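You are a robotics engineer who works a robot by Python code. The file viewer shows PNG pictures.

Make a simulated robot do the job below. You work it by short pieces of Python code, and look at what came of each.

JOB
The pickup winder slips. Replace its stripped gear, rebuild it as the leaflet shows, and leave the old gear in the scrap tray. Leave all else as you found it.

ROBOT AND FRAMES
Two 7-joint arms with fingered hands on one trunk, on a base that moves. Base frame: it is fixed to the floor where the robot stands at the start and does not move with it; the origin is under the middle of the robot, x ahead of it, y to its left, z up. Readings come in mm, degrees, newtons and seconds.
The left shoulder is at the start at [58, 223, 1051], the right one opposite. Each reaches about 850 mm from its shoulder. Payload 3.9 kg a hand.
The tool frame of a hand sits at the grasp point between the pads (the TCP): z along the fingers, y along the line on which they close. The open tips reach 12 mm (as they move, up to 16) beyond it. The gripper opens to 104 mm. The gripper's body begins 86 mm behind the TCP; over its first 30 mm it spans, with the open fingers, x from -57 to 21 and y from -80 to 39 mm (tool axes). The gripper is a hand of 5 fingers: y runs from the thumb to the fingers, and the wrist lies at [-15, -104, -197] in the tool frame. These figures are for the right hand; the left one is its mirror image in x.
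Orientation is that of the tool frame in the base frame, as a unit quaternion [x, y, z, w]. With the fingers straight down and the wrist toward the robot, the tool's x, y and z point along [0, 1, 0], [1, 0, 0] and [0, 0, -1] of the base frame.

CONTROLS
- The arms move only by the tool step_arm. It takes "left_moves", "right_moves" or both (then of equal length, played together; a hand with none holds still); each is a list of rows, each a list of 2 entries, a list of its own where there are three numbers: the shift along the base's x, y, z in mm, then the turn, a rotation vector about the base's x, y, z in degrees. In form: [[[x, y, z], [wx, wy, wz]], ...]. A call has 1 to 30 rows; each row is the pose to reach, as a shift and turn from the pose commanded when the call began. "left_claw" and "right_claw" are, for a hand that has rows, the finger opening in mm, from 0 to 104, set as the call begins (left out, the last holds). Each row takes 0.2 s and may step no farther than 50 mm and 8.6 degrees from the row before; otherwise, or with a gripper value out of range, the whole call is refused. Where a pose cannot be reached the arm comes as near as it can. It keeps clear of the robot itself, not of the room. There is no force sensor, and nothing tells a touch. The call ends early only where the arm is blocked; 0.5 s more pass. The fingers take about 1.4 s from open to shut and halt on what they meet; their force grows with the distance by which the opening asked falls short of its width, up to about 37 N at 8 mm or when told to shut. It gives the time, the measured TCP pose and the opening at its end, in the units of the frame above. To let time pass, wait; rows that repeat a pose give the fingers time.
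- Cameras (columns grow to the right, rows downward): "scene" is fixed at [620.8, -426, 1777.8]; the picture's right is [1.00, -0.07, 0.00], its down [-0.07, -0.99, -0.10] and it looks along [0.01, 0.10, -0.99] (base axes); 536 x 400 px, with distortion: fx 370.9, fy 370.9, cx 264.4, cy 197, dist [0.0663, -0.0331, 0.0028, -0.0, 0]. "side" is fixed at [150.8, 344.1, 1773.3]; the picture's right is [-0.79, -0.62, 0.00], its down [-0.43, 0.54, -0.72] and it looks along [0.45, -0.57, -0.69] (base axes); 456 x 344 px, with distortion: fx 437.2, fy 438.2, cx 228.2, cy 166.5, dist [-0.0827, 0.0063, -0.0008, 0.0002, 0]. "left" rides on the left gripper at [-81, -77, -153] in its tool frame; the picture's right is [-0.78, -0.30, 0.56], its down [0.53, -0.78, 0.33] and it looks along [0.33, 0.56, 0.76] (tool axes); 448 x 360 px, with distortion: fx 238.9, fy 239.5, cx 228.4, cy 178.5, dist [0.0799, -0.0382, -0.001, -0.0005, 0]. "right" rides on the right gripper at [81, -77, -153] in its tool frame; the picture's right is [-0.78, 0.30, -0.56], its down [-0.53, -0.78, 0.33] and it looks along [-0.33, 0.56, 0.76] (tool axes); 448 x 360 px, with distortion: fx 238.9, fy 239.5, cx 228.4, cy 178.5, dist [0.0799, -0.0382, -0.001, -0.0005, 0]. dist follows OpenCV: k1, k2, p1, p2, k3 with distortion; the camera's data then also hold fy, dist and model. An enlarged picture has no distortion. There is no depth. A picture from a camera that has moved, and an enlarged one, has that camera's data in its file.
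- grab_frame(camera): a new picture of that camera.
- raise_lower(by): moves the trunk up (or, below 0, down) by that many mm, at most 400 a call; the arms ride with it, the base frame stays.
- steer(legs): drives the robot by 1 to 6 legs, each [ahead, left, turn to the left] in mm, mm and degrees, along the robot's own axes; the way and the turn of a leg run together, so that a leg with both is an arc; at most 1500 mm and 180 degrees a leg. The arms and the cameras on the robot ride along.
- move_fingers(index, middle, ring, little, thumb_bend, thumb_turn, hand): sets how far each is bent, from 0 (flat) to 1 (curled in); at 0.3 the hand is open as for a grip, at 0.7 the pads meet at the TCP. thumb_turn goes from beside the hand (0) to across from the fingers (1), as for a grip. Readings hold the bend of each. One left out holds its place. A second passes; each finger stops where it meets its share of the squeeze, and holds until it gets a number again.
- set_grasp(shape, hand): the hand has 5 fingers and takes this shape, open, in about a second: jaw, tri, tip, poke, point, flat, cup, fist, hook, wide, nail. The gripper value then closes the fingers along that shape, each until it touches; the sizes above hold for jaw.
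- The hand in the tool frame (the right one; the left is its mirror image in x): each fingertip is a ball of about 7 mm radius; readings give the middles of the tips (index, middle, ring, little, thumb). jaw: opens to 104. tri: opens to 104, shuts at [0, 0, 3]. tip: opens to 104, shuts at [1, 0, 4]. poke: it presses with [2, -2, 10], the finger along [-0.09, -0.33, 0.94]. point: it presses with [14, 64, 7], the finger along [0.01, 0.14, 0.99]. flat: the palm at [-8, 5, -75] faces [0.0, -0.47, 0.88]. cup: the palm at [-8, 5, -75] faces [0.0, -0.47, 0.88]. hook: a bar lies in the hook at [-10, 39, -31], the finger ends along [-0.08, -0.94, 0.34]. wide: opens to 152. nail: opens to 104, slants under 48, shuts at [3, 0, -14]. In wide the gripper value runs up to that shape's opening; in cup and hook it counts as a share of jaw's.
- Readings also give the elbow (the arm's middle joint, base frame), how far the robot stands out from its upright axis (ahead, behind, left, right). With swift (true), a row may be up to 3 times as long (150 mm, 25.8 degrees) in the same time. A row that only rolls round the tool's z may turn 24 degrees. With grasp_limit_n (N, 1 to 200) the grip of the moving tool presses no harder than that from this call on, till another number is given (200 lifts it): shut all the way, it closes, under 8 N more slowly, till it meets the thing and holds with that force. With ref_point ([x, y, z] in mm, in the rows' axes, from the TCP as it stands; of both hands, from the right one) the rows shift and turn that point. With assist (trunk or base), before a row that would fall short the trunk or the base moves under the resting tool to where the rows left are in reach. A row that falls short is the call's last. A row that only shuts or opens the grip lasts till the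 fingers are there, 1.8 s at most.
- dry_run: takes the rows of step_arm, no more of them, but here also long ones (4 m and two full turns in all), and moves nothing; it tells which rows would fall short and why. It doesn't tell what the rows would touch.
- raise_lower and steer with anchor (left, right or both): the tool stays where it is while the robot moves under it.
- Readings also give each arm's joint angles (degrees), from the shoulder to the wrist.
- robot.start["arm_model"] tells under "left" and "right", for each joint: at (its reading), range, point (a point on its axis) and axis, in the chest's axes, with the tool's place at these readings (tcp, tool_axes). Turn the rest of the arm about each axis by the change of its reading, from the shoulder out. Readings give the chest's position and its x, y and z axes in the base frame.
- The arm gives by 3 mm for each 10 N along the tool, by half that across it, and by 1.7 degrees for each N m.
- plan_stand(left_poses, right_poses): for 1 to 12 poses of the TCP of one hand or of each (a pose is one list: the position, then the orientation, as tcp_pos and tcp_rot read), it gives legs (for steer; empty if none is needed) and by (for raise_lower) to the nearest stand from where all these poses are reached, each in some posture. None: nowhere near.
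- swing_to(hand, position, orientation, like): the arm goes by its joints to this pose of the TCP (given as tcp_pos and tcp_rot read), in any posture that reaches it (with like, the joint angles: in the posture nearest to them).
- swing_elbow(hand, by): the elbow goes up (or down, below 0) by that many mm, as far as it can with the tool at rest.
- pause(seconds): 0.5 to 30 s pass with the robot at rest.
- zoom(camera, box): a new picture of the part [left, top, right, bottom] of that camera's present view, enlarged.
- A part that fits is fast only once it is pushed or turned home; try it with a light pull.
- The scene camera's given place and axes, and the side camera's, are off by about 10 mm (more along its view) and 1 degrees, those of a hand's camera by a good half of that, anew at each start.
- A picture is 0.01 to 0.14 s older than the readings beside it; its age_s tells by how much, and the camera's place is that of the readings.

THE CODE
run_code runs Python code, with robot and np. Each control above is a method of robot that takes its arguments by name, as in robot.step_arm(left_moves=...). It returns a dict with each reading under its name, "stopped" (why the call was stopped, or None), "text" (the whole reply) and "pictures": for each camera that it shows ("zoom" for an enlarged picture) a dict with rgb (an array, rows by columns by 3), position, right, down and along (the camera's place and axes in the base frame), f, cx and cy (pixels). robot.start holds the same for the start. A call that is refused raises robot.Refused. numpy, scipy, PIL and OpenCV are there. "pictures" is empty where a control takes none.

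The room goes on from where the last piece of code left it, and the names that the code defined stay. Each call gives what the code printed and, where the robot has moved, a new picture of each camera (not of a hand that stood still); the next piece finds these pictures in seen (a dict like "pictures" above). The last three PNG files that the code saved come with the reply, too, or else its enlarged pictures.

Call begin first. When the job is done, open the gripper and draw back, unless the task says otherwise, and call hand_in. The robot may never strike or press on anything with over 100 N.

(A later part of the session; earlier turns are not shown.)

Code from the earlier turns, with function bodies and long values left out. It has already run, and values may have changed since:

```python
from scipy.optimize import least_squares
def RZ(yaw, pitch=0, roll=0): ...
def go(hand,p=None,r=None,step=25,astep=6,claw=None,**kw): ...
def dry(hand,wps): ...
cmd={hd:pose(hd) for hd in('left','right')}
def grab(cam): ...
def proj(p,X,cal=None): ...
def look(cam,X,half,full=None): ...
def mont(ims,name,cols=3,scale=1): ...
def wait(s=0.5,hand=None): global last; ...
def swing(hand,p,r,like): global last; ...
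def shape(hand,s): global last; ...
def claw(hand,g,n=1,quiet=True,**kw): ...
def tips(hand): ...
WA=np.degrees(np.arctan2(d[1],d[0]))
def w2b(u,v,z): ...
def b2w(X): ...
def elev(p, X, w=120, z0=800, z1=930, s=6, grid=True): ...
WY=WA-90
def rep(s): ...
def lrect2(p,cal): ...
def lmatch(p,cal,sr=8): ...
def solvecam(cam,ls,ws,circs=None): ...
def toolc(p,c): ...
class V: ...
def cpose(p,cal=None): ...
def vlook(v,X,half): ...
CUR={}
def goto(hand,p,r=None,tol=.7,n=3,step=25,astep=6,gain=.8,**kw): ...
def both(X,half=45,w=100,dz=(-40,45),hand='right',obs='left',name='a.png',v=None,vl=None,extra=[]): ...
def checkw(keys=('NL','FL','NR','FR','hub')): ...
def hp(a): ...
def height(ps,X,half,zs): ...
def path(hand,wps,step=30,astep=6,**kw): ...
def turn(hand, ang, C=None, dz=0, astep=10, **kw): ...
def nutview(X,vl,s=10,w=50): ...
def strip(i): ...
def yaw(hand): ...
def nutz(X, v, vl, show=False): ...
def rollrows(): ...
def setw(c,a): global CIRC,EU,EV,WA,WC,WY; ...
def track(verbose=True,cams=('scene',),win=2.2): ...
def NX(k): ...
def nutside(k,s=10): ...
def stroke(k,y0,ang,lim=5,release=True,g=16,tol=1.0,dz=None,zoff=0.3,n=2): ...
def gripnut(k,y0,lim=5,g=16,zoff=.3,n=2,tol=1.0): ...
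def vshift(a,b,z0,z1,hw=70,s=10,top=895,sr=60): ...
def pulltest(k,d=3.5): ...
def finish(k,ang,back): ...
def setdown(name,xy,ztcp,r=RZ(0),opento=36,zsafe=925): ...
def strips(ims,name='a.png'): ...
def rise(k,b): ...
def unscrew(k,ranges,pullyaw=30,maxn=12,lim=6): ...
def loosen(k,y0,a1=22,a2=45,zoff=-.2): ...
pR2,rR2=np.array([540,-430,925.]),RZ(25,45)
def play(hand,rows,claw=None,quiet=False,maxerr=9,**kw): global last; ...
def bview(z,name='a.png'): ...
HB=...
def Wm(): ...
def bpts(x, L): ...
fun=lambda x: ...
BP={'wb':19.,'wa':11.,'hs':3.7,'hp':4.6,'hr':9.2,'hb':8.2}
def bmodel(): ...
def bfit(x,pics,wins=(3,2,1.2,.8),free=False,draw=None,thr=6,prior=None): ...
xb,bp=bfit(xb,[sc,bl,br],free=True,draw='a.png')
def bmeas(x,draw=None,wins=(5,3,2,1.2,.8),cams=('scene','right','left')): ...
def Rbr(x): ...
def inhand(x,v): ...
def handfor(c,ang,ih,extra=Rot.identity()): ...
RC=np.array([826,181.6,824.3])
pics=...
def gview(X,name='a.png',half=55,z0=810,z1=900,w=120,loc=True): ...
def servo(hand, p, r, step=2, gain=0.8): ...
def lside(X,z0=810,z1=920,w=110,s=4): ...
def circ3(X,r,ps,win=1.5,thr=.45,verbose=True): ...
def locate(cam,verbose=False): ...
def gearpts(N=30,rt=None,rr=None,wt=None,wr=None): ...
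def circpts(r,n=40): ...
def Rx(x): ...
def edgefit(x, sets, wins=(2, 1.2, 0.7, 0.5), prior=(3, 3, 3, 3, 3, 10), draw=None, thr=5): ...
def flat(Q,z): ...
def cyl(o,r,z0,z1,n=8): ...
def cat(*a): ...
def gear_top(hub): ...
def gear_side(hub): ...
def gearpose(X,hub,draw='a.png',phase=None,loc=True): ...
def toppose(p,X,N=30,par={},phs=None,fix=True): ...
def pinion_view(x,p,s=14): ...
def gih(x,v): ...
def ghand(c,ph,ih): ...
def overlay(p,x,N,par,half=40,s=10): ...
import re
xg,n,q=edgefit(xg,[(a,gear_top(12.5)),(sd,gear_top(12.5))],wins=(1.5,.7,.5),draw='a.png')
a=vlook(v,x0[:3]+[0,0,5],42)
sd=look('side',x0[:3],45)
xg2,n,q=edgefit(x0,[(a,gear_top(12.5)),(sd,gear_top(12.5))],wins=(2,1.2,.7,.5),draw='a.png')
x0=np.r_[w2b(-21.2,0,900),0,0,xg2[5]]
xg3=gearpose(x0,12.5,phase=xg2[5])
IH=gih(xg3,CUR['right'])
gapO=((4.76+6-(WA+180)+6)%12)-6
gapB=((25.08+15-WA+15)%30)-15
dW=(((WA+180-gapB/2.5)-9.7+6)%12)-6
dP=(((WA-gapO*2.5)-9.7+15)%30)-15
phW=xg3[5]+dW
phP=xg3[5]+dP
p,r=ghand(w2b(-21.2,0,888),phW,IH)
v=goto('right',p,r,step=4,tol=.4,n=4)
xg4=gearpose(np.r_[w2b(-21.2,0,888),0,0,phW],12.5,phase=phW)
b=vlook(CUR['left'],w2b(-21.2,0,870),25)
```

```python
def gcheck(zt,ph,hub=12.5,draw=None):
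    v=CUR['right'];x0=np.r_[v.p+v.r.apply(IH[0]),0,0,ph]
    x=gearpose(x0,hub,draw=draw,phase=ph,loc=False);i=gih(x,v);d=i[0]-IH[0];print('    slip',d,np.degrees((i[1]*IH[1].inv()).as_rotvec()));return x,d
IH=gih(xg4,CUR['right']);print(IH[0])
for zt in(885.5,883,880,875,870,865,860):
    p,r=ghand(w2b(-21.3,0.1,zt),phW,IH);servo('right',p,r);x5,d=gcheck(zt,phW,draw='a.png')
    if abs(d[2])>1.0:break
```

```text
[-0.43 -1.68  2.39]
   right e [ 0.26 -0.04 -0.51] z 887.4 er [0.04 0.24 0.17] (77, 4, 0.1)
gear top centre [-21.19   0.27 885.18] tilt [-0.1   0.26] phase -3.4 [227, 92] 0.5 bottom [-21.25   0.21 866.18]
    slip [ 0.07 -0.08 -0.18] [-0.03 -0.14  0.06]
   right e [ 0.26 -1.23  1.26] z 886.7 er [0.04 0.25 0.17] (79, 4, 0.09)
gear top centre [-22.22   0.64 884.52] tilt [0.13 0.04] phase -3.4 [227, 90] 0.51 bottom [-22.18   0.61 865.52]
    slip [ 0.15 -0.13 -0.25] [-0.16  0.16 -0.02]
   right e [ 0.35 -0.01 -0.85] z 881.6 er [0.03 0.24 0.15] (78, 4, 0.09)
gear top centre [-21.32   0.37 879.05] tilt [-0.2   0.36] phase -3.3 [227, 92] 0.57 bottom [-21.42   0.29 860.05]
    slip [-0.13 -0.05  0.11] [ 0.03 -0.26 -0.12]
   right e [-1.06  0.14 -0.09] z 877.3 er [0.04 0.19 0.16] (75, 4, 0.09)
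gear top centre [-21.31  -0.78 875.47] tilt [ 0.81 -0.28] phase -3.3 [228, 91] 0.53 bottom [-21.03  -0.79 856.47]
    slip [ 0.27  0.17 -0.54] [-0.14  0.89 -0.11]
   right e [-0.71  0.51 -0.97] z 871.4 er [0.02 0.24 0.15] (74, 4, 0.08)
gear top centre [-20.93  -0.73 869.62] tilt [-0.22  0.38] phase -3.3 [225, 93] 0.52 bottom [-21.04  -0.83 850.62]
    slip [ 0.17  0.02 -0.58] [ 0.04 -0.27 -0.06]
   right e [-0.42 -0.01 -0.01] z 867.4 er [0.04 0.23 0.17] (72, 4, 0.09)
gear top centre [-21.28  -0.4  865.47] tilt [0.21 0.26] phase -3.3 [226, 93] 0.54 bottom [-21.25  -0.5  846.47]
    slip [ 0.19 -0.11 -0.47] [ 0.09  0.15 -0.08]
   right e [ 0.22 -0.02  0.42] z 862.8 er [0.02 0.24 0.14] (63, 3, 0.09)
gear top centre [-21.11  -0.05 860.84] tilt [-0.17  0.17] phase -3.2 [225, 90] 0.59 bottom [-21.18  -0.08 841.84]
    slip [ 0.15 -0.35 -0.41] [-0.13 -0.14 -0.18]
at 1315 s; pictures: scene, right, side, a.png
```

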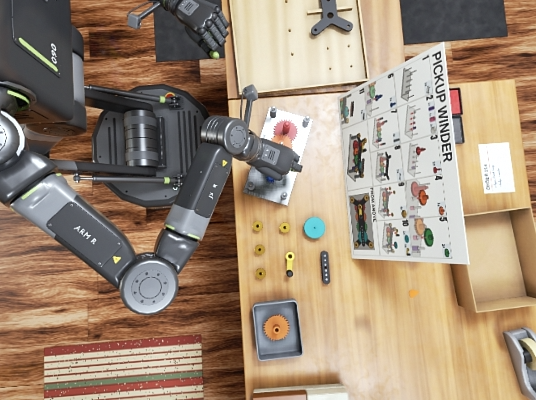

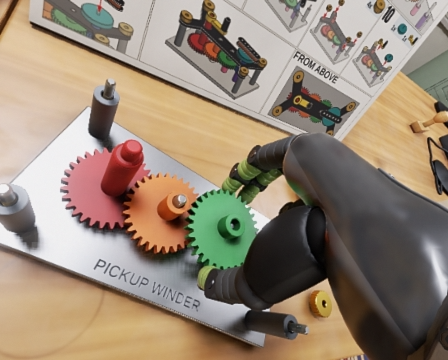

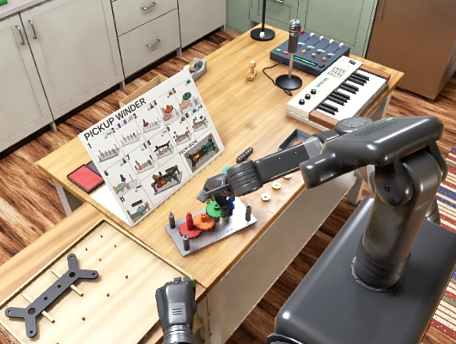

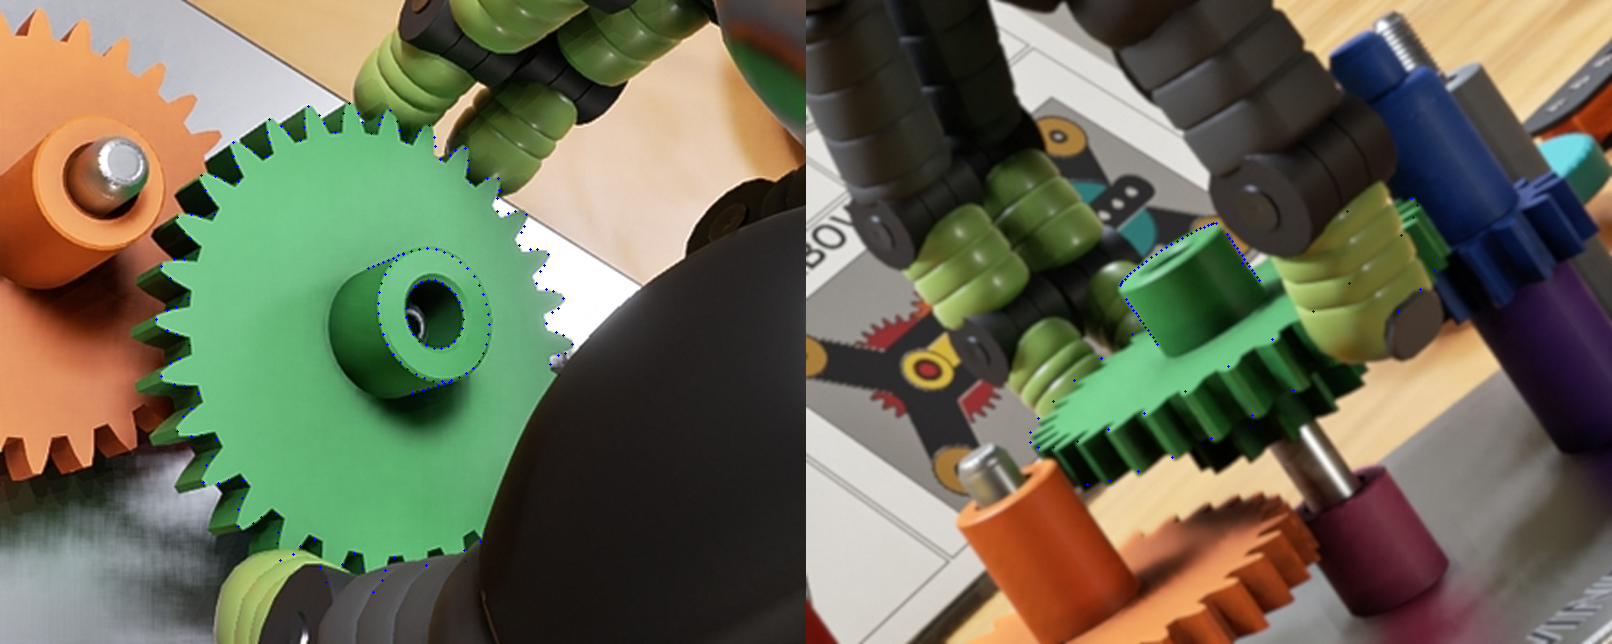

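```python
IH=gih(x5,CUR['right'])
for zt,ph in((858.5,phW),(856.8,phW),(856.5,phP),(854.5,phP),(852,phP)):
    p,r=ghand(w2b(-21.2,0,zt),ph,IH);servo('right',p,r);x5,d=gcheck(zt,ph,draw='a.png')
    if abs(d[2])>.8 or np.hypot(x5[3],x5[4])>1.5:break
```

```text
right e [ 0.53  0.03 -0.31] z 860.2 er [-0.13  0.18 -0.17] (61, 3, 0.09)
gear top centre [-21.08  -0.01 858.12] tilt [-0.31  0.34] phase -3.7 [221, 89] 0.53 bottom [-21.21  -0.08 839.12]
    slip [-0.11 -0.49  0.08] [ 0.08 -0.23  0.03]
   right e [ 0.35 -0.56  0.98] z 859.8 er [-0.14  0.16 -0.17] (60, 3, 0.1)
gear top centre [-21.14  -0.01 857.94] tilt [-0.17  0.42] phase -4.0 [224, 89] 0.57 bottom [-21.24  -0.12 838.94]
    slip [ 0.46 -0.54 -0.14] [ 0.22 -0.13  0.26]
   right e [ 0.44 -0.14  0.16] z 858.6 er [-0.12 -0.11  0.98] (55, 3, 0.09)
gear top centre [-21.35   0.28 856.1 ] tilt [ 0.03 -0.31] phase -6.7 [224, 81] 0.63 bottom [-21.3    0.37 837.1 ]
    slip [-0.17 -0.18  0.55] [-0.12  0.23  0.07]
   right e [ 0.48 -0.2  -0.95] z 855.5 er [-0.11 -0.11  0.17] (54, 2, 0.09)
gear top centre [-21.32   0.27 853.11] tilt [ 0.06 -0.24] phase -7.5 [224, 78] 0.57 bottom [-21.27   0.34 834.11]
    slip [-0.13 -0.25  0.43] [-0.05  0.21  0.08]
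   right e [ 0.37 -0.27 -0.03] z 854.0 er [-0.1  -0.1   0.19] (54, 3, 0.08)
gear top centre [-21.45   0.24 851.49] tilt [-0.04 -0.3 ] phase -7.5 [224, 76] 0.55 bottom [-21.43   0.34 832.49]
    slip [-0.16 -0.19  0.47] [-0.15  0.15  0.02]
at 1322 s; pictures: scene, right, side, a.png
```

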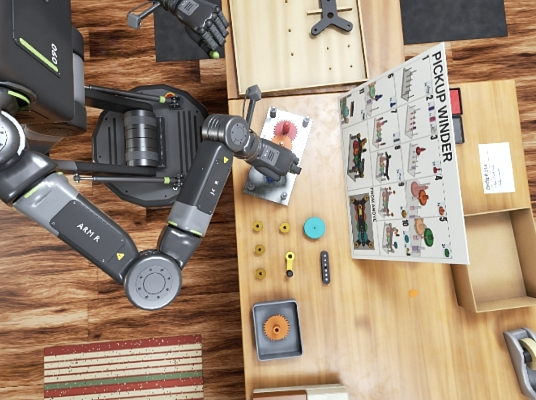

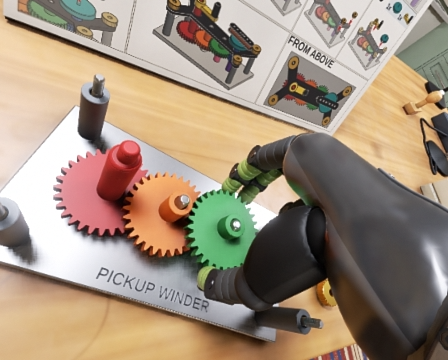

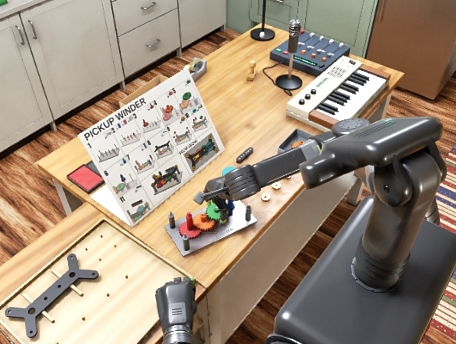

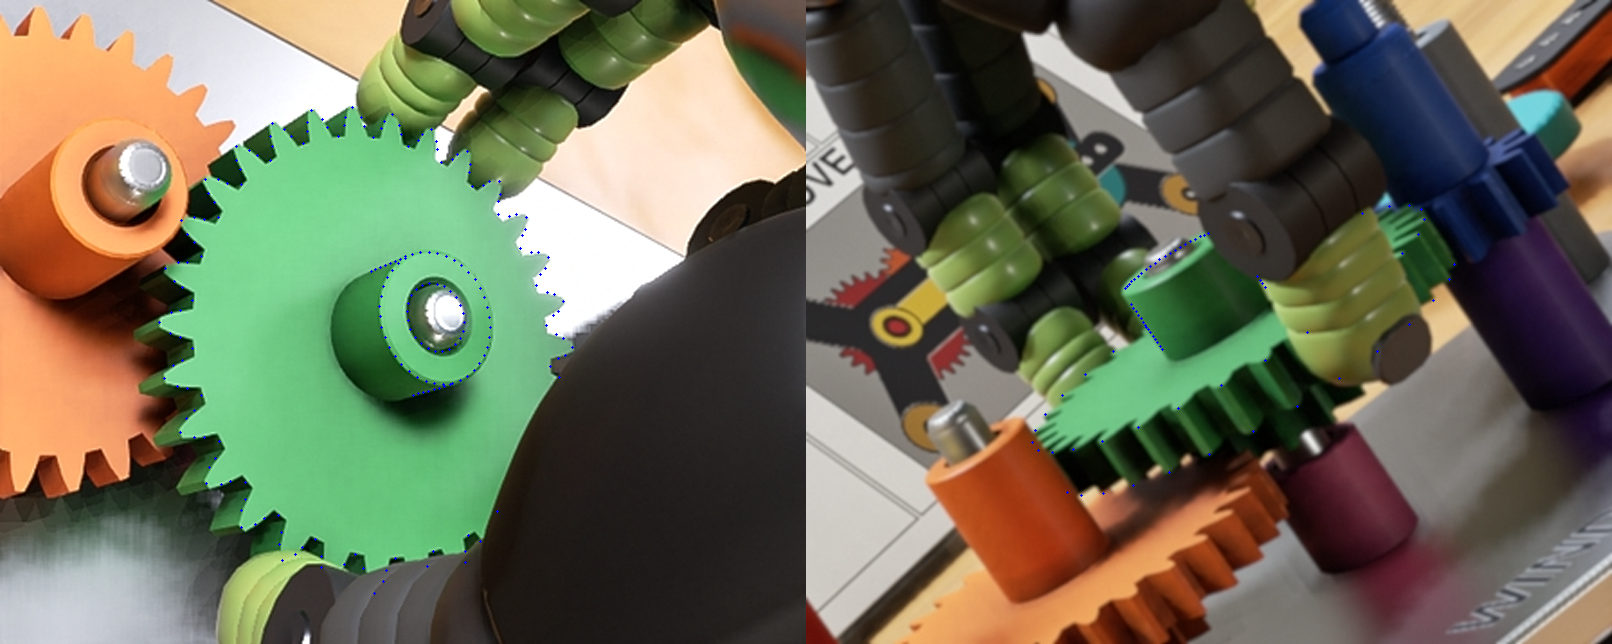

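```python
IH=gih(x5,CUR['right'])
for zt in (849.5,848):
    p,r=ghand(w2b(-21.2,0,zt),phP,IH);servo('right',p,r);x5,d=gcheck(zt,phP)
claw('right',66,n=3);claw('right',74,n=3)
go('right',cmd['right'][0]+[0,0,60],step=8,quiet=True);wait(.5)
x6=gearpose(np.r_[w2b(-21.2,0,847.3),0,0,x5[5]],12.5,phase=x5[5]);track()
Xs=w2b(0,0,845);b=vlook(CUR['left'],Xs,70)
mont([elev(b,Xs,150,800,900,8)],'b.png')
```

```text
right e [-0.24  0.15  0.13] z 852.1 er [-0.05 -0.3   0.14] (54, 2, 0.08)
gear top centre [-21.23  -0.18 849.58] tilt [-0.07 -0.24] phase -7.4 [222, 76] 0.55 bottom [-21.23  -0.1  830.58]
    slip [-0.08  0.1   0.03] [ 0.04 -0.04 -0.08]
   right e [-0.2   0.62 -0.05] z 850.4 er [-0.04 -0.32  0.18] (53, 4, 0.09)
gear top centre [-21.08  -0.2  847.88] tilt [-0.24 -0.12] phase -7.3 [223, 72] 0.56 bottom [-21.14  -0.14 828.88]
    slip [-0.37  0.22  0.04] [ 0.1  -0.27 -0.17]
gear top centre [-20.94  -0.24 847.14] tilt [-0.4  -0.13] phase -7.0 [253, 93] 0.52 bottom [-21.05  -0.15 828.14]
winder [-0.52 -0.08] -0.42 ['sFR', 'sNL', 'sFL'] res 0.09
at 1329 s; pictures: scene, right, side, a.png, b.png
```

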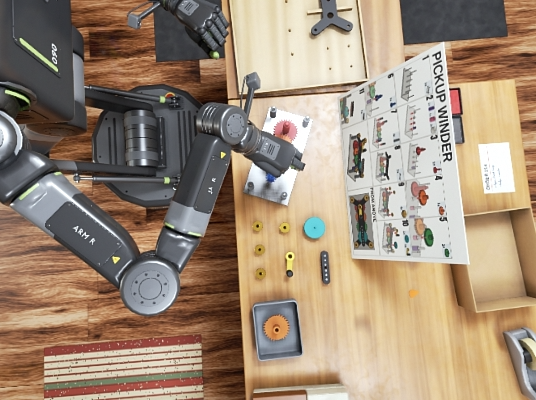

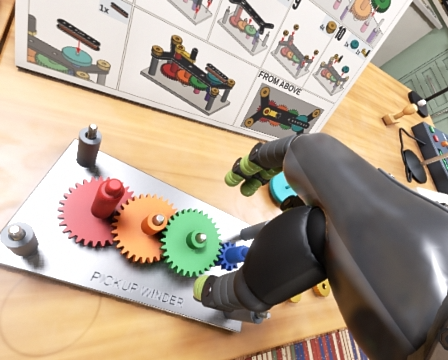

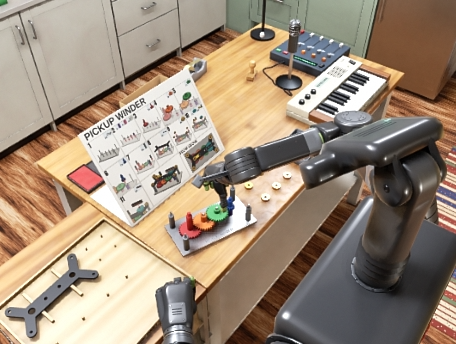

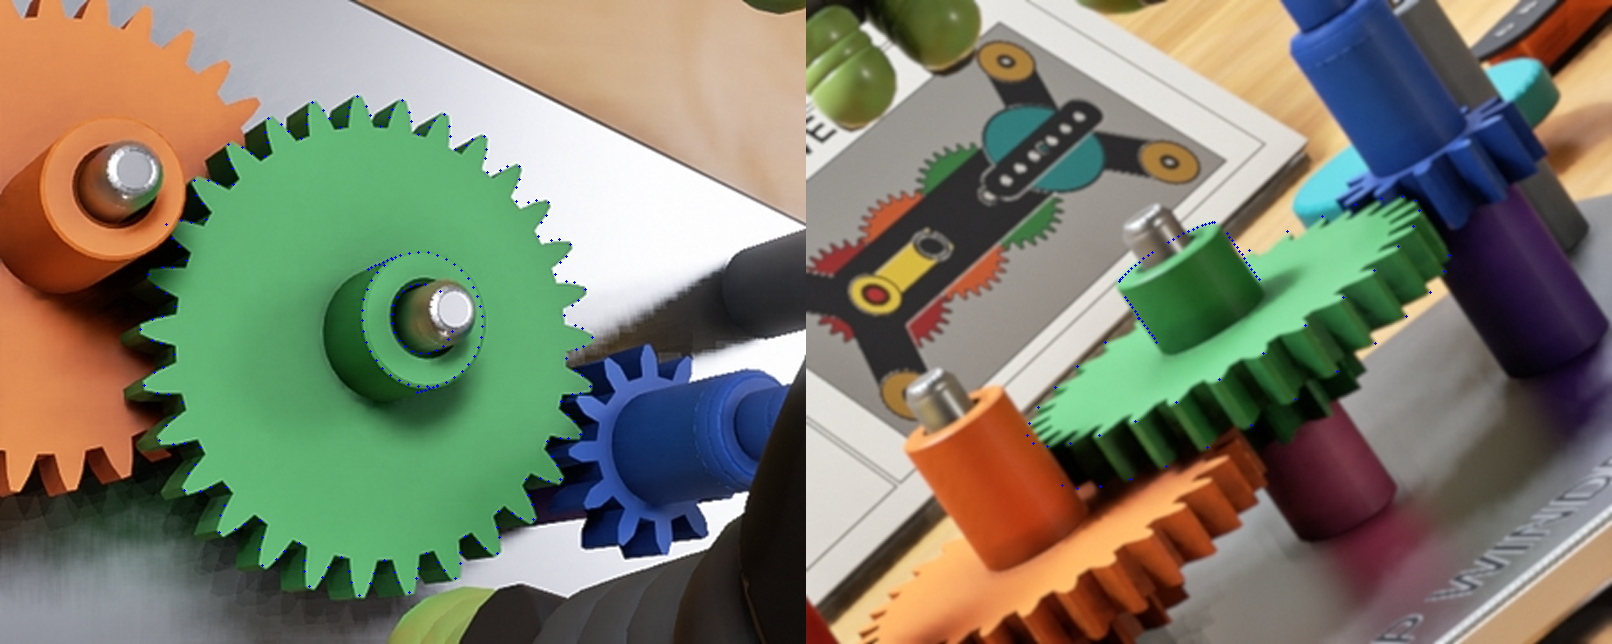

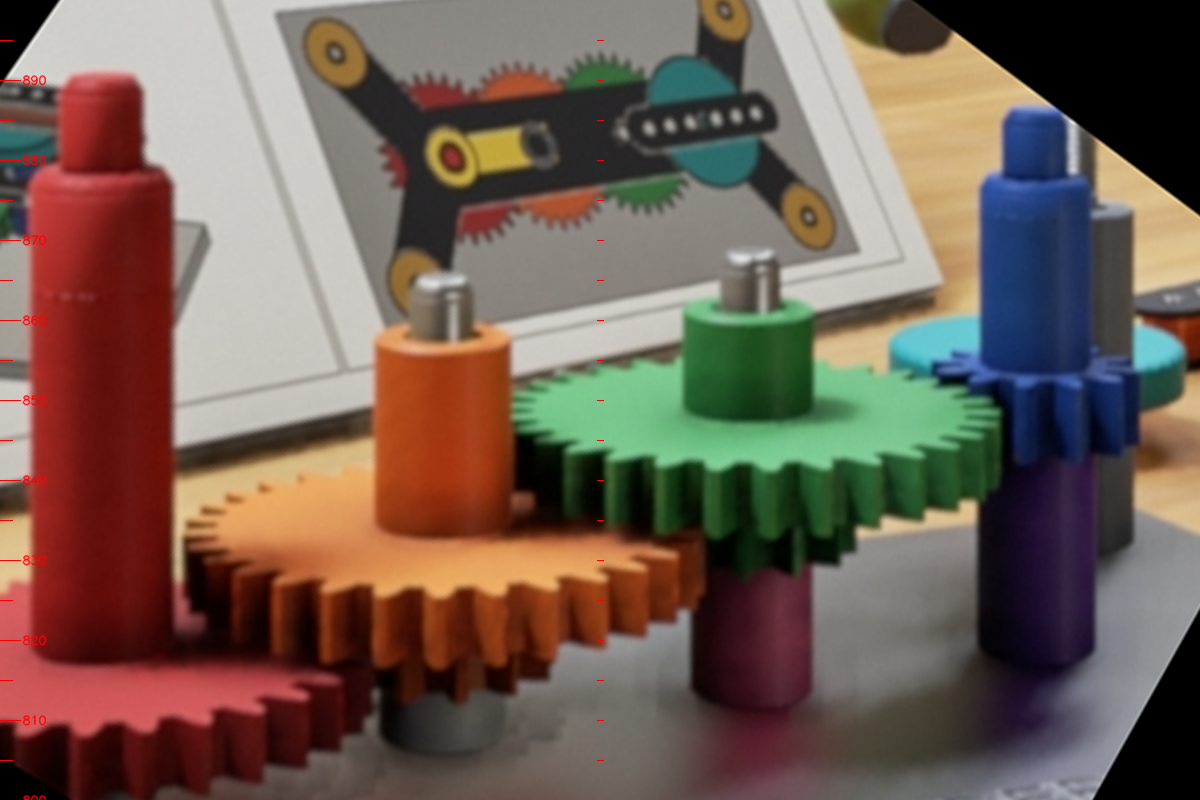

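```python
print(HB,BP,RC)
Xb=np.array([826,181.5,824.3]);fs=grab('scene');fd=grab('side')
mont([look('scene',Xb,130,fs),look('side',Xb,130,fd)],'a.png',2,1.7)
```

```text
{'NL': [97.76, -42.85], 'FL': [97.76, 42.85], 'NR': [-97.76, -42.85], 'FR': [-97.76, 42.85], 'red': [63.5, 0], 'blue': [-63.5, 0], 'pO': [21.2, 0], 'pG': [-21.2, 0]} {'wb': 18.8, 'wa': 11.9, 'hs': 3.7, 'hp': 4.6, 'hr': 9.2, 'hb': 8.2} [826.  181.6 824.3]
at 1329 s; pictures: a.png
```

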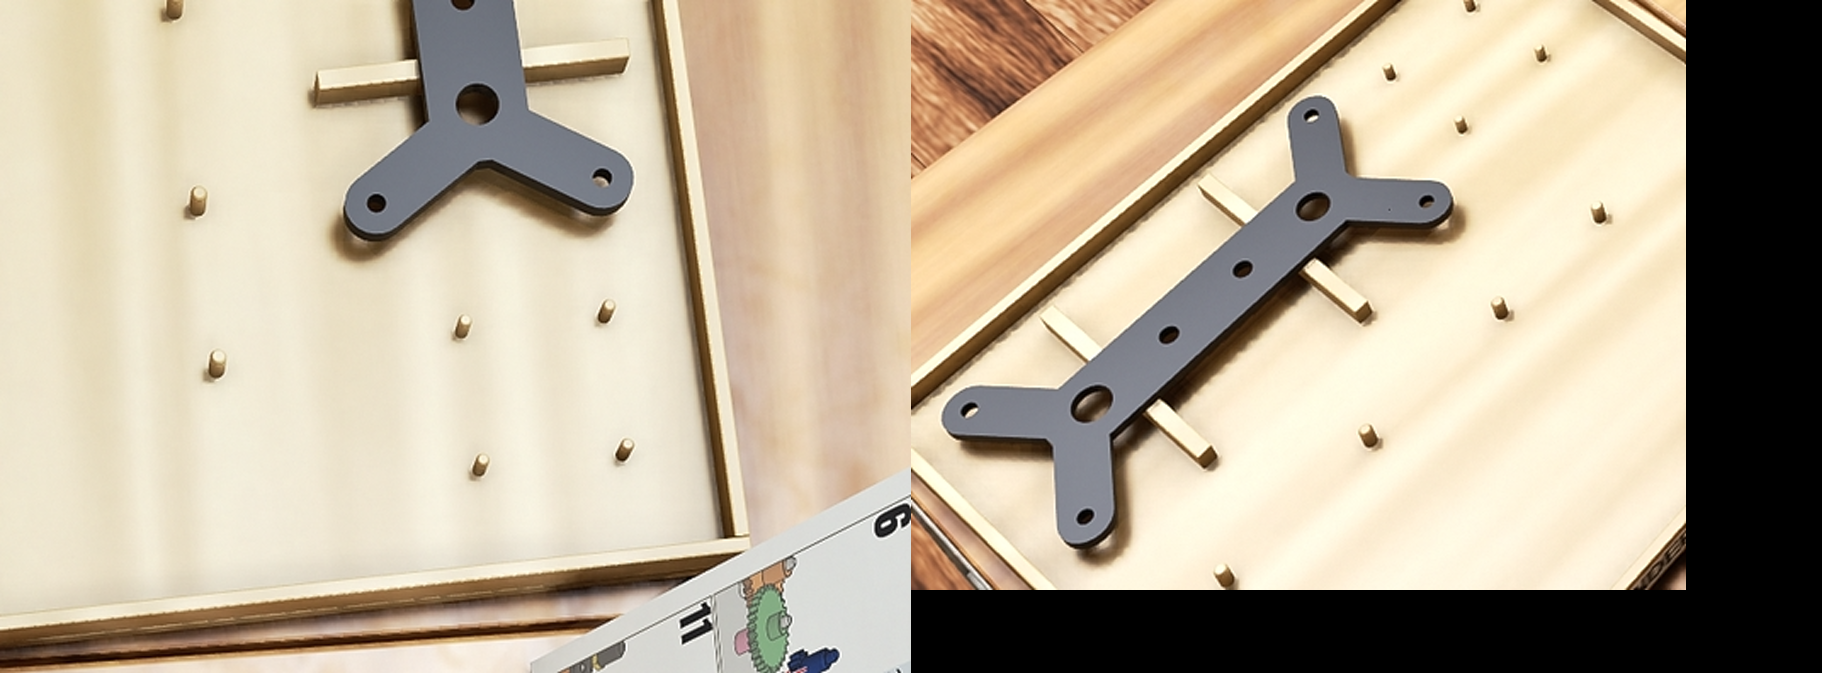

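```python
import linecache
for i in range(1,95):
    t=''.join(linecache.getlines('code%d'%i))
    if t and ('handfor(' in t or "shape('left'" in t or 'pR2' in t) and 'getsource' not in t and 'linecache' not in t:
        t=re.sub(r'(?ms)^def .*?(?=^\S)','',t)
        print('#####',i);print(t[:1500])
```

```text
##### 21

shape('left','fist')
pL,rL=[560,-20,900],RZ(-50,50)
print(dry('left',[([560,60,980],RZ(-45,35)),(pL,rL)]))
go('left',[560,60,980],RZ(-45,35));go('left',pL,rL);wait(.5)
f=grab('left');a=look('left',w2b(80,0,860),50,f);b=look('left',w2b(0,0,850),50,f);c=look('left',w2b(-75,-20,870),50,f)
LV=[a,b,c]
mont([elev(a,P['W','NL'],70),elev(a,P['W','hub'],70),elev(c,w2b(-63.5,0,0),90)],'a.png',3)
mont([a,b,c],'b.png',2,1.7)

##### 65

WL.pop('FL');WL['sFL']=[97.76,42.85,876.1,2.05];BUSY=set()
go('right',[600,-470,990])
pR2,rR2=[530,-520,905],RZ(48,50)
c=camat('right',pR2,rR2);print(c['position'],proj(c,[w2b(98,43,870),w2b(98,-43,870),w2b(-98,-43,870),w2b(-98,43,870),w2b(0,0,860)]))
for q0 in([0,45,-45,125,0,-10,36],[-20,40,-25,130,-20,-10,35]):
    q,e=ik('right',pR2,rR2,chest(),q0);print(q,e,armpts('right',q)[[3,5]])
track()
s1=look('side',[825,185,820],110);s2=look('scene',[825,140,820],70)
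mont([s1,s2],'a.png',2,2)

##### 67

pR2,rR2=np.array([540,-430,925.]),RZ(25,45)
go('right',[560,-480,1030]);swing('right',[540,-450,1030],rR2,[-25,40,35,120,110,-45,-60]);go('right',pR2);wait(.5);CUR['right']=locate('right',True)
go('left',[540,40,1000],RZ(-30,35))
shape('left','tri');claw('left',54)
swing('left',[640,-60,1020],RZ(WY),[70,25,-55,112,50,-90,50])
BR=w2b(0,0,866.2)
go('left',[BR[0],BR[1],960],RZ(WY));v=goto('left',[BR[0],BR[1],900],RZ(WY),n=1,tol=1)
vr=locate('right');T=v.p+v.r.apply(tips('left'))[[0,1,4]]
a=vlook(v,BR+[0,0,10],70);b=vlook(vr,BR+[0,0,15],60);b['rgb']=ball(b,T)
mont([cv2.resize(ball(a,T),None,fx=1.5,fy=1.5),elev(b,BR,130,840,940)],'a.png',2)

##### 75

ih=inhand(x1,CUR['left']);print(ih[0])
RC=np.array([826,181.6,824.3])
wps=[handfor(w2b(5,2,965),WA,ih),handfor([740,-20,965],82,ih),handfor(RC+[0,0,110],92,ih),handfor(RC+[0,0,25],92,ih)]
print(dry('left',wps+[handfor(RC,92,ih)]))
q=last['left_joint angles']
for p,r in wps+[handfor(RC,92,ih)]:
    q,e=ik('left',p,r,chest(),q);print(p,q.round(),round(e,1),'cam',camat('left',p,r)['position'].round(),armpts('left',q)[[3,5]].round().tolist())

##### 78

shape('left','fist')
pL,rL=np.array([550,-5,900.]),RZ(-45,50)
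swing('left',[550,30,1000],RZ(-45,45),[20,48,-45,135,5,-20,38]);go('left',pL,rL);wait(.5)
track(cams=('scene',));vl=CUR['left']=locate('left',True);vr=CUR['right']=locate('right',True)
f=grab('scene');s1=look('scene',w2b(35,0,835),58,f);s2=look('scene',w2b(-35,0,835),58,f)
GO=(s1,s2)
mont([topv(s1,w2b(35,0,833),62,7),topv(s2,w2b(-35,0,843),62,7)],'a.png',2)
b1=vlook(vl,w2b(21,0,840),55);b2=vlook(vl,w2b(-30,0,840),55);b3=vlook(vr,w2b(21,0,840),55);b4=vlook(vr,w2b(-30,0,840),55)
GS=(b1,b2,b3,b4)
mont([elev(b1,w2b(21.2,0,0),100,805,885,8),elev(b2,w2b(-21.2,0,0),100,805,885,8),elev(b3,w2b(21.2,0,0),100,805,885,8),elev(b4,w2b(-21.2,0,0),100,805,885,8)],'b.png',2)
at 1329 s; pictures: none, as the robot has not moved
```

```python
go('right',cmd['right'][0]+[0,0,70],quiet=True)
go('right',[560,-480,1030],RZ(0));shape('right','fist')
swing('right',[540,-450,1030],rR2,[-25,40,35,120,110,-45,-60]);go('right',pR2);wait(.5);CUR['right']=locate('right',True)
go('left',[540,40,1000],RZ(-30,35))
shape('left','tri');claw('left',54)
swing('left',[640,0,1020],RZ(WY),[70,25,-55,112,50,-90,50])
xb=np.r_[RC,0,0,92-WA]
pics=[look('side',RC,125),look('scene',RC+[0,-60,0],100)]
xb=bfit(xb,pics,(6,4,3,2,1.2,.8),draw='a.png');print(xb,WA+xb[5])
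print(dry('left',[([700,182,1000],RZ(2)),([826,182,930],RZ(2)),([826,182,824],RZ(2))]))
```

```text
right t 1333.2 pos [ 561.2 -479.  1027.4] err [ 1.2  1.  -2.6] rerr [ 0.16 -0.32 -0.16] gap 75.3 J [ 73 100 -65 122  81 -59  26]
None
right t 1339.0 pos [ 539.7 -451.8 1031.1] err [-0.3 -1.8  1.1] rerr [ 0.21 -0.13  0.19] gap 96.0 J [-38  44  53 122 114 -42 -49]
right t 1341.0 pos [ 543.  -430.2  926.7] err [ 3.  -0.2  1.7] rerr [0.07 0.13 0.15] gap 96.0 J [-33  34  38 116 113 -41 -67]
right located [ 541.05 -430.53  927.22] vs pic [ 0.3  -0.46 -0.98] (148, 2, 0.06)
left t 1343.1 pos [545.3  18.7 956.4] err [  5.3 -21.3 -43.6] rerr [-3.98 -5.32 -6.82] gap 0.0 J [ 12  50 -46 143  -8 -40  50]
Traceback (most recent call last):
  File "code116", line 4, in <module>
    go('left',[540,40,1000],RZ(-30,35))
    ~~^^^^^^^^^^^^^^^^^^^^^^^^^^^^^^^^^
  File "code7", line 53, in go
    return play(hand,mkrows(hand,[(p,r)],step,astep),claw,**kw)
  File "code68", line 11, in play
    st(hand);cmd[hand]=(p,r);raise RuntimeError('short or stopped: '+str(last['stopped'])+last['text'][:300])
                             ^^^^^^^^^^^^^^^^^^^^^^^^^^^^^^^^^^^^^^^^^^^^^^^^^^^^^^^^^^^^^^^^^^^^^^^^^^^^^^^^
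RuntimeError: short or stopped: Nonetime_s: 1343.1
left_tcp_pos: [545.3, 18.7, 956.4]
left_tcp_rot: [0.835, 0.419, 0.156, 0.319]
left_finger_gap: 0.0
left_shape: fist
left_bend: [1.0, 1.0, 1.0, 1.0, 0.86, 0.85]
left_fingertips: [[-5.8, -5.4, -57.9], [9.9, -6.8, -57.0], [25.0, -9.8, -62.5], [37.1, -10.4, -66.7], [-20.3, 18.1, -20.1]]
l
at 1343 s; pictures: scene, right, left, side, 2947_zoom.png, 2948_zoom.png, 2949_zoom.png
```

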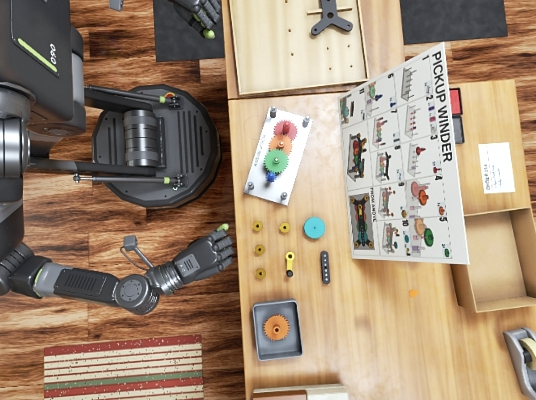

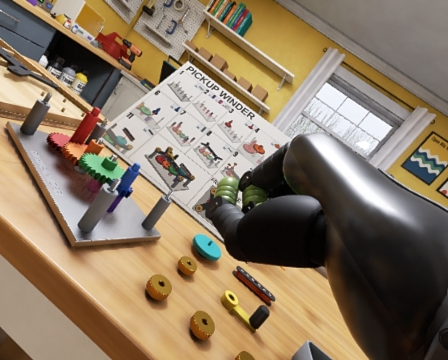

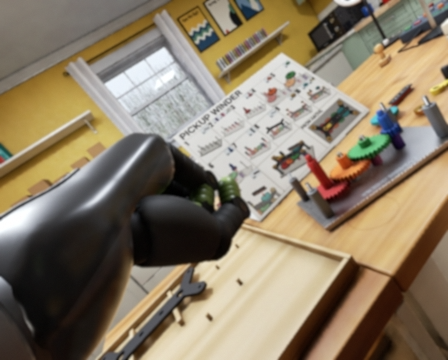

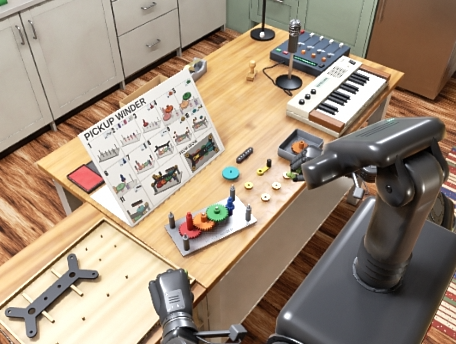

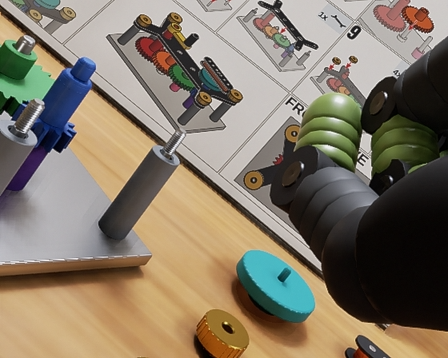

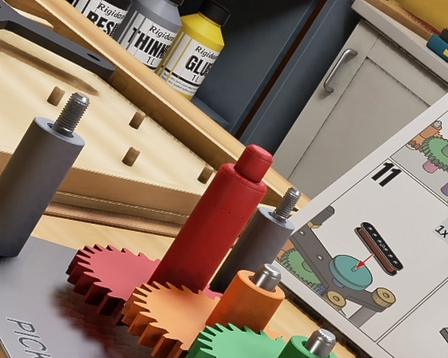

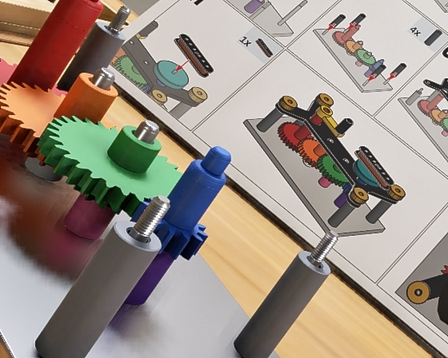

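```python
go('left',[590,10,1000],RZ(-40,42))
shape('left','tri');claw('left',54)
swing('left',[640,0,1020],RZ(WY),[70,25,-55,112,50,-90,50])
xb=np.r_[RC,0,0,92-WA]
pics=[look('side',RC,125),look('scene',RC+[0,-60,0],100)]
xb=bfit(xb,pics,(6,4,3,2,1.2,.8),draw='a.png');print(xb,WA+xb[5])
print(dry('left',[([700,182,1000],RZ(2)),([826,182,930],RZ(2)),([826,182,824],RZ(2))]))
```

```text
left t 1344.2 pos [ 587.4    9.  1002.5] err [-2.6 -1.   2.5] rerr [0.03 0.27 0.5 ] gap 0.0 J [ 30  50 -48 140  10 -42  46]
None
left t 1348.6 pos [ 641.4   -1.1 1019.5] err [ 1.4 -1.1 -0.5] rerr [ 0.06 -0.09  0.02] gap 54.1 J [ 69  27 -58 116  48 -96  51]
bridge [448.49  -1.15 824.89] rot(v,u,z) [ 0.03  0.15 23.49] n [242, 87] inl 0.67
[825.8  180.53 824.89   0.03   0.15  23.49] 92.43998029270625
every row is in reach
left fingertips at the last pose, as now bent (base frame): [[860.0, 174.0, 820.0], [860.0, 192.0, 820.0], [818.0, 207.0, 879.0], [817.0, 218.0, 886.0], [791.0, 181.0, 821.0]]
at 1349 s; pictures: scene, left, side, a.png
```

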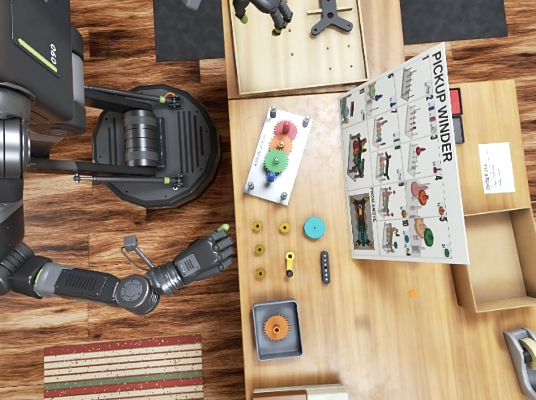

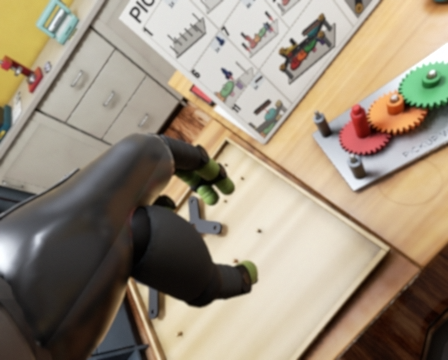

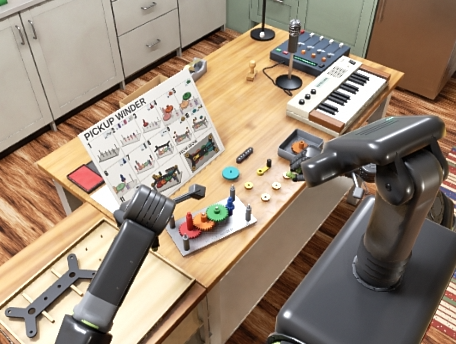

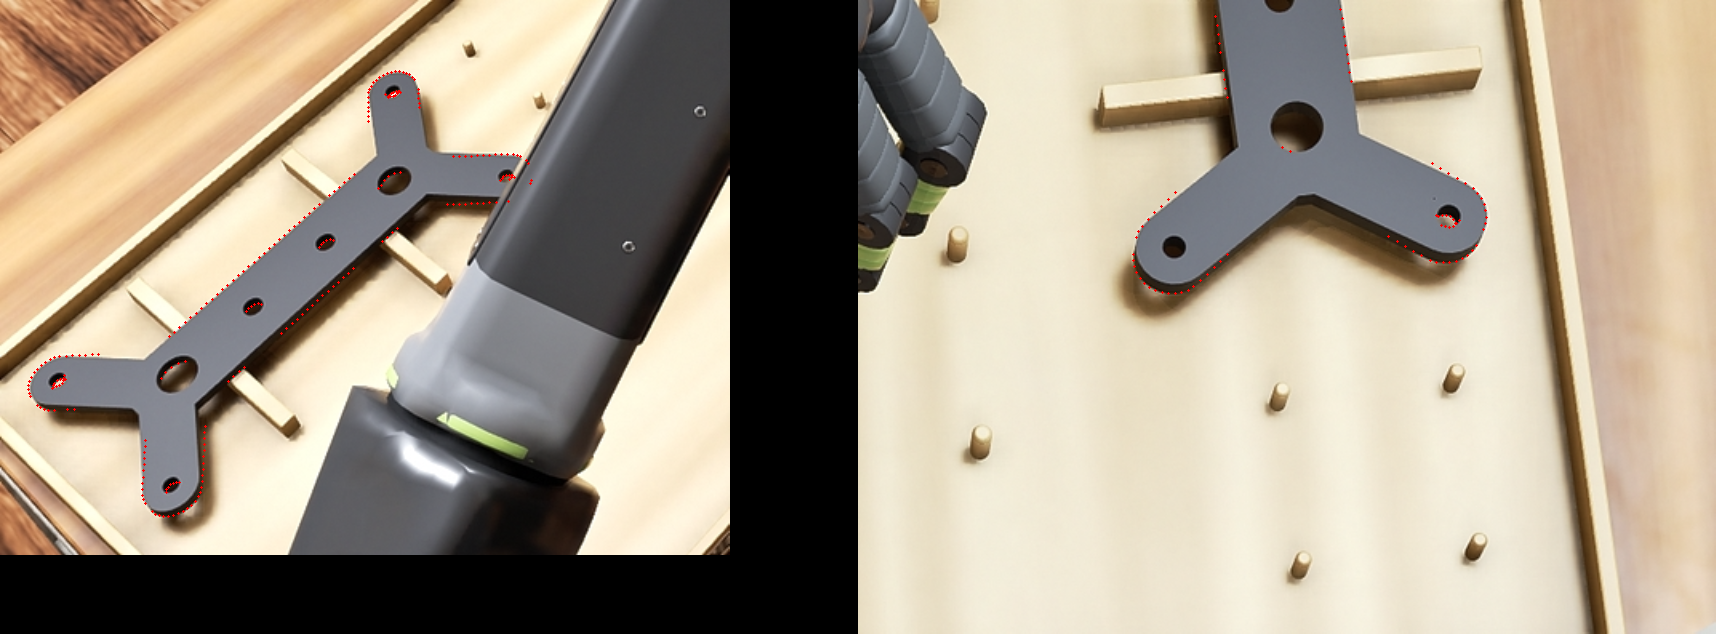

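```python
path('left',[([700,182,1000],RZ(2.4)),([825.8,180.5,930],RZ(2.4))])
v=goto('left',[825.8,180.5,880],RZ(2.4),n=1,step=12)
pics=[vlook(v,xb[:3]+[0,-70,0],70),vlook(v,xb[:3]+[0,0,0],60),look('side',RC,125),look('scene',RC+[0,-60,0],100)]
xb2,bp=bfit(xb,pics,(4,3,2,1.2,.8),free=True,draw='a.png');print(xb2,WA+xb2[5])
```

```text
left t 1352.1 pos [823.6 179.8 930.9] err [-2.2 -0.7  0.9] rerr [ 0.   -0.16  0.03] gap 54.1 J [ 65  32 -54  78  40 -74  38]
left at [825.7  180.2  879.19] e [-0.1  -0.3  -0.81] er [-0.05  0.03 -0.03] it 1 (0, 0, 0.0) J [ 61  32 -56  75  39 -67  39]
{'wb': np.float64(19.74), 'wa': np.float64(11.83), 'hs': np.float64(3.78), 'hp': np.float64(5.71), 'hr': np.float64(6.06), 'hb': np.float64(2.87)}
bridge [447.55  -2.14 825.76] rot(v,u,z) [ 1.01 -0.36 24.08] n [102, 68, 178, 96] inl 0.49
[824.53 180.   825.76   1.01  -0.36  24.08] 93.0237812367346
at 1355 s; pictures: scene, left, side, a.png
```

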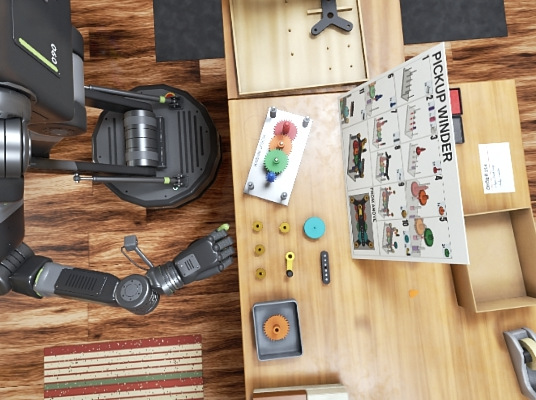

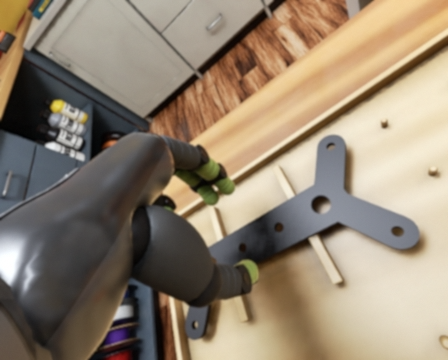

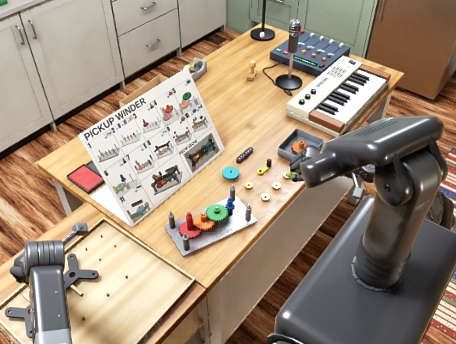

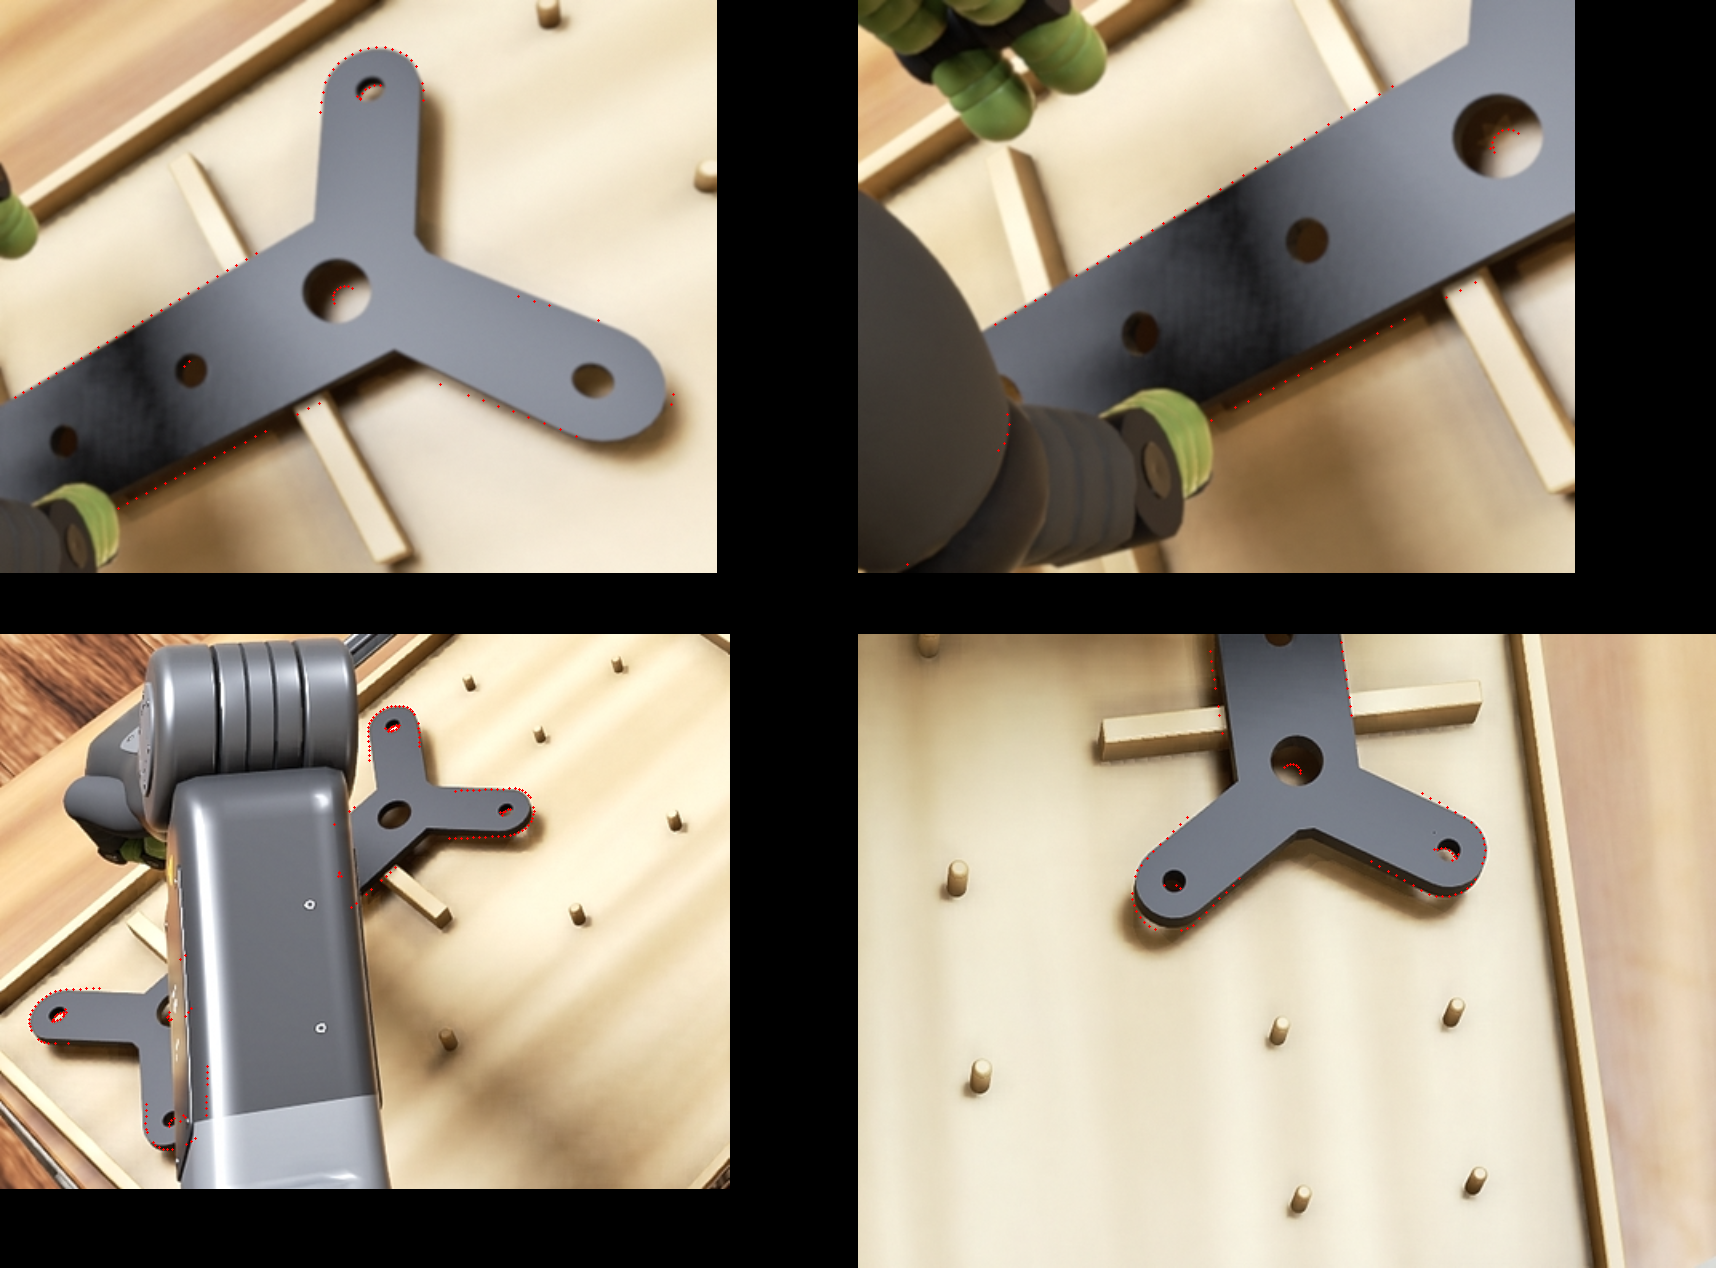

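```python
HR={'NL':3.65,'FL':3.65,'NR':3.65,'FR':3.65,'red':9.2,'blue':8.3,'pO':4.6,'pG':4.6}
def hl(k,z=0):return np.array([HB[k][0],-HB[k][1],z])
def hw(x,k,z=0):return x[:3]+Rx(x).apply(hl(k,z))
def pnp(x0,obs_,prior=(50,50,50,50,50,50)):
    x0=np.array(x0,float)
    so=least_squares(lambda y:np.concatenate([proj(p,hw(y,k))-np.array(u) for p,k,u in obs_]+[(y-x0)/np.array(prior)*.3]),x0);return so.x,np.abs(so.fun[:-6]).max()
o1=[(pics[0],k,(np.array(u)+.5)/1.6-.5) for k,u in dict(FR=(370,89),NR=(593,381),blue=(337,291),pG=(191,370),pO=(63,441)).items()]
o2=[(pics[2],k,(np.array(u)-[0,634]+.5)/1.6-.5) for k,u in dict(FR=(392,725),NR=(506,809),blue=(394,815),FL=(58,1014)).items()]
o3=[(pics[3],k,(np.array(u)-[858,634]+.5)/1.6-.5) for k,u in dict(FR=(1448,849),NR=(1174,881),blue=(1297,760)).items()]
x0=[825.8,180.5,824.3,0,0,92.4]
print(pnp(x0,o1),pnp(x0,o1,(50,50,50,.01,.01,50)),pnp(x0,o2+o3),pnp(x0,o1+o2+o3),sep='\n')
def holes(keys):
    def fn(o):
        L=[];N=[];T=[]
        for k in keys:
            l,n,t=flat(circpts(HR[k],24 if HR[k]<5 else 40),0);L.append(l+hl(k));N.append(n);T.append(t)
        return np.vstack(L),np.vstack(N),np.vstack(T)
    return fn
xl=pnp(x0,o1)[0]
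xl,n,q=edgefit(xl,[(pics[0],holes(['FR','NR','blue','pG','pO'])),(pics[1],holes(['blue','pG','pO']))],wins=(1,.6,.5),draw='a.png',thr=3);print(xl,n,q)
```

```text
(array([826.59, 180.64, 823.48,   0.93,  -1.1 ,  92.33]), np.float64(0.3872298157260161))
(array([826.57, 180.69, 823.37,   0.  ,   0.  ,  92.16]), np.float64(0.5975620664206929))
(array([825.74, 180.54, 824.53,  -0.24,  -0.12,  92.45]), np.float64(0.7724940826893771))
(array([826.31, 180.67, 823.79,  -0.44,   0.02,  92.17]), np.float64(0.9316411640390356))
[826.66 180.77 823.23  -0.15   0.62  92.18] [136, 88] 0.73
at 1355 s; pictures: a.png
```

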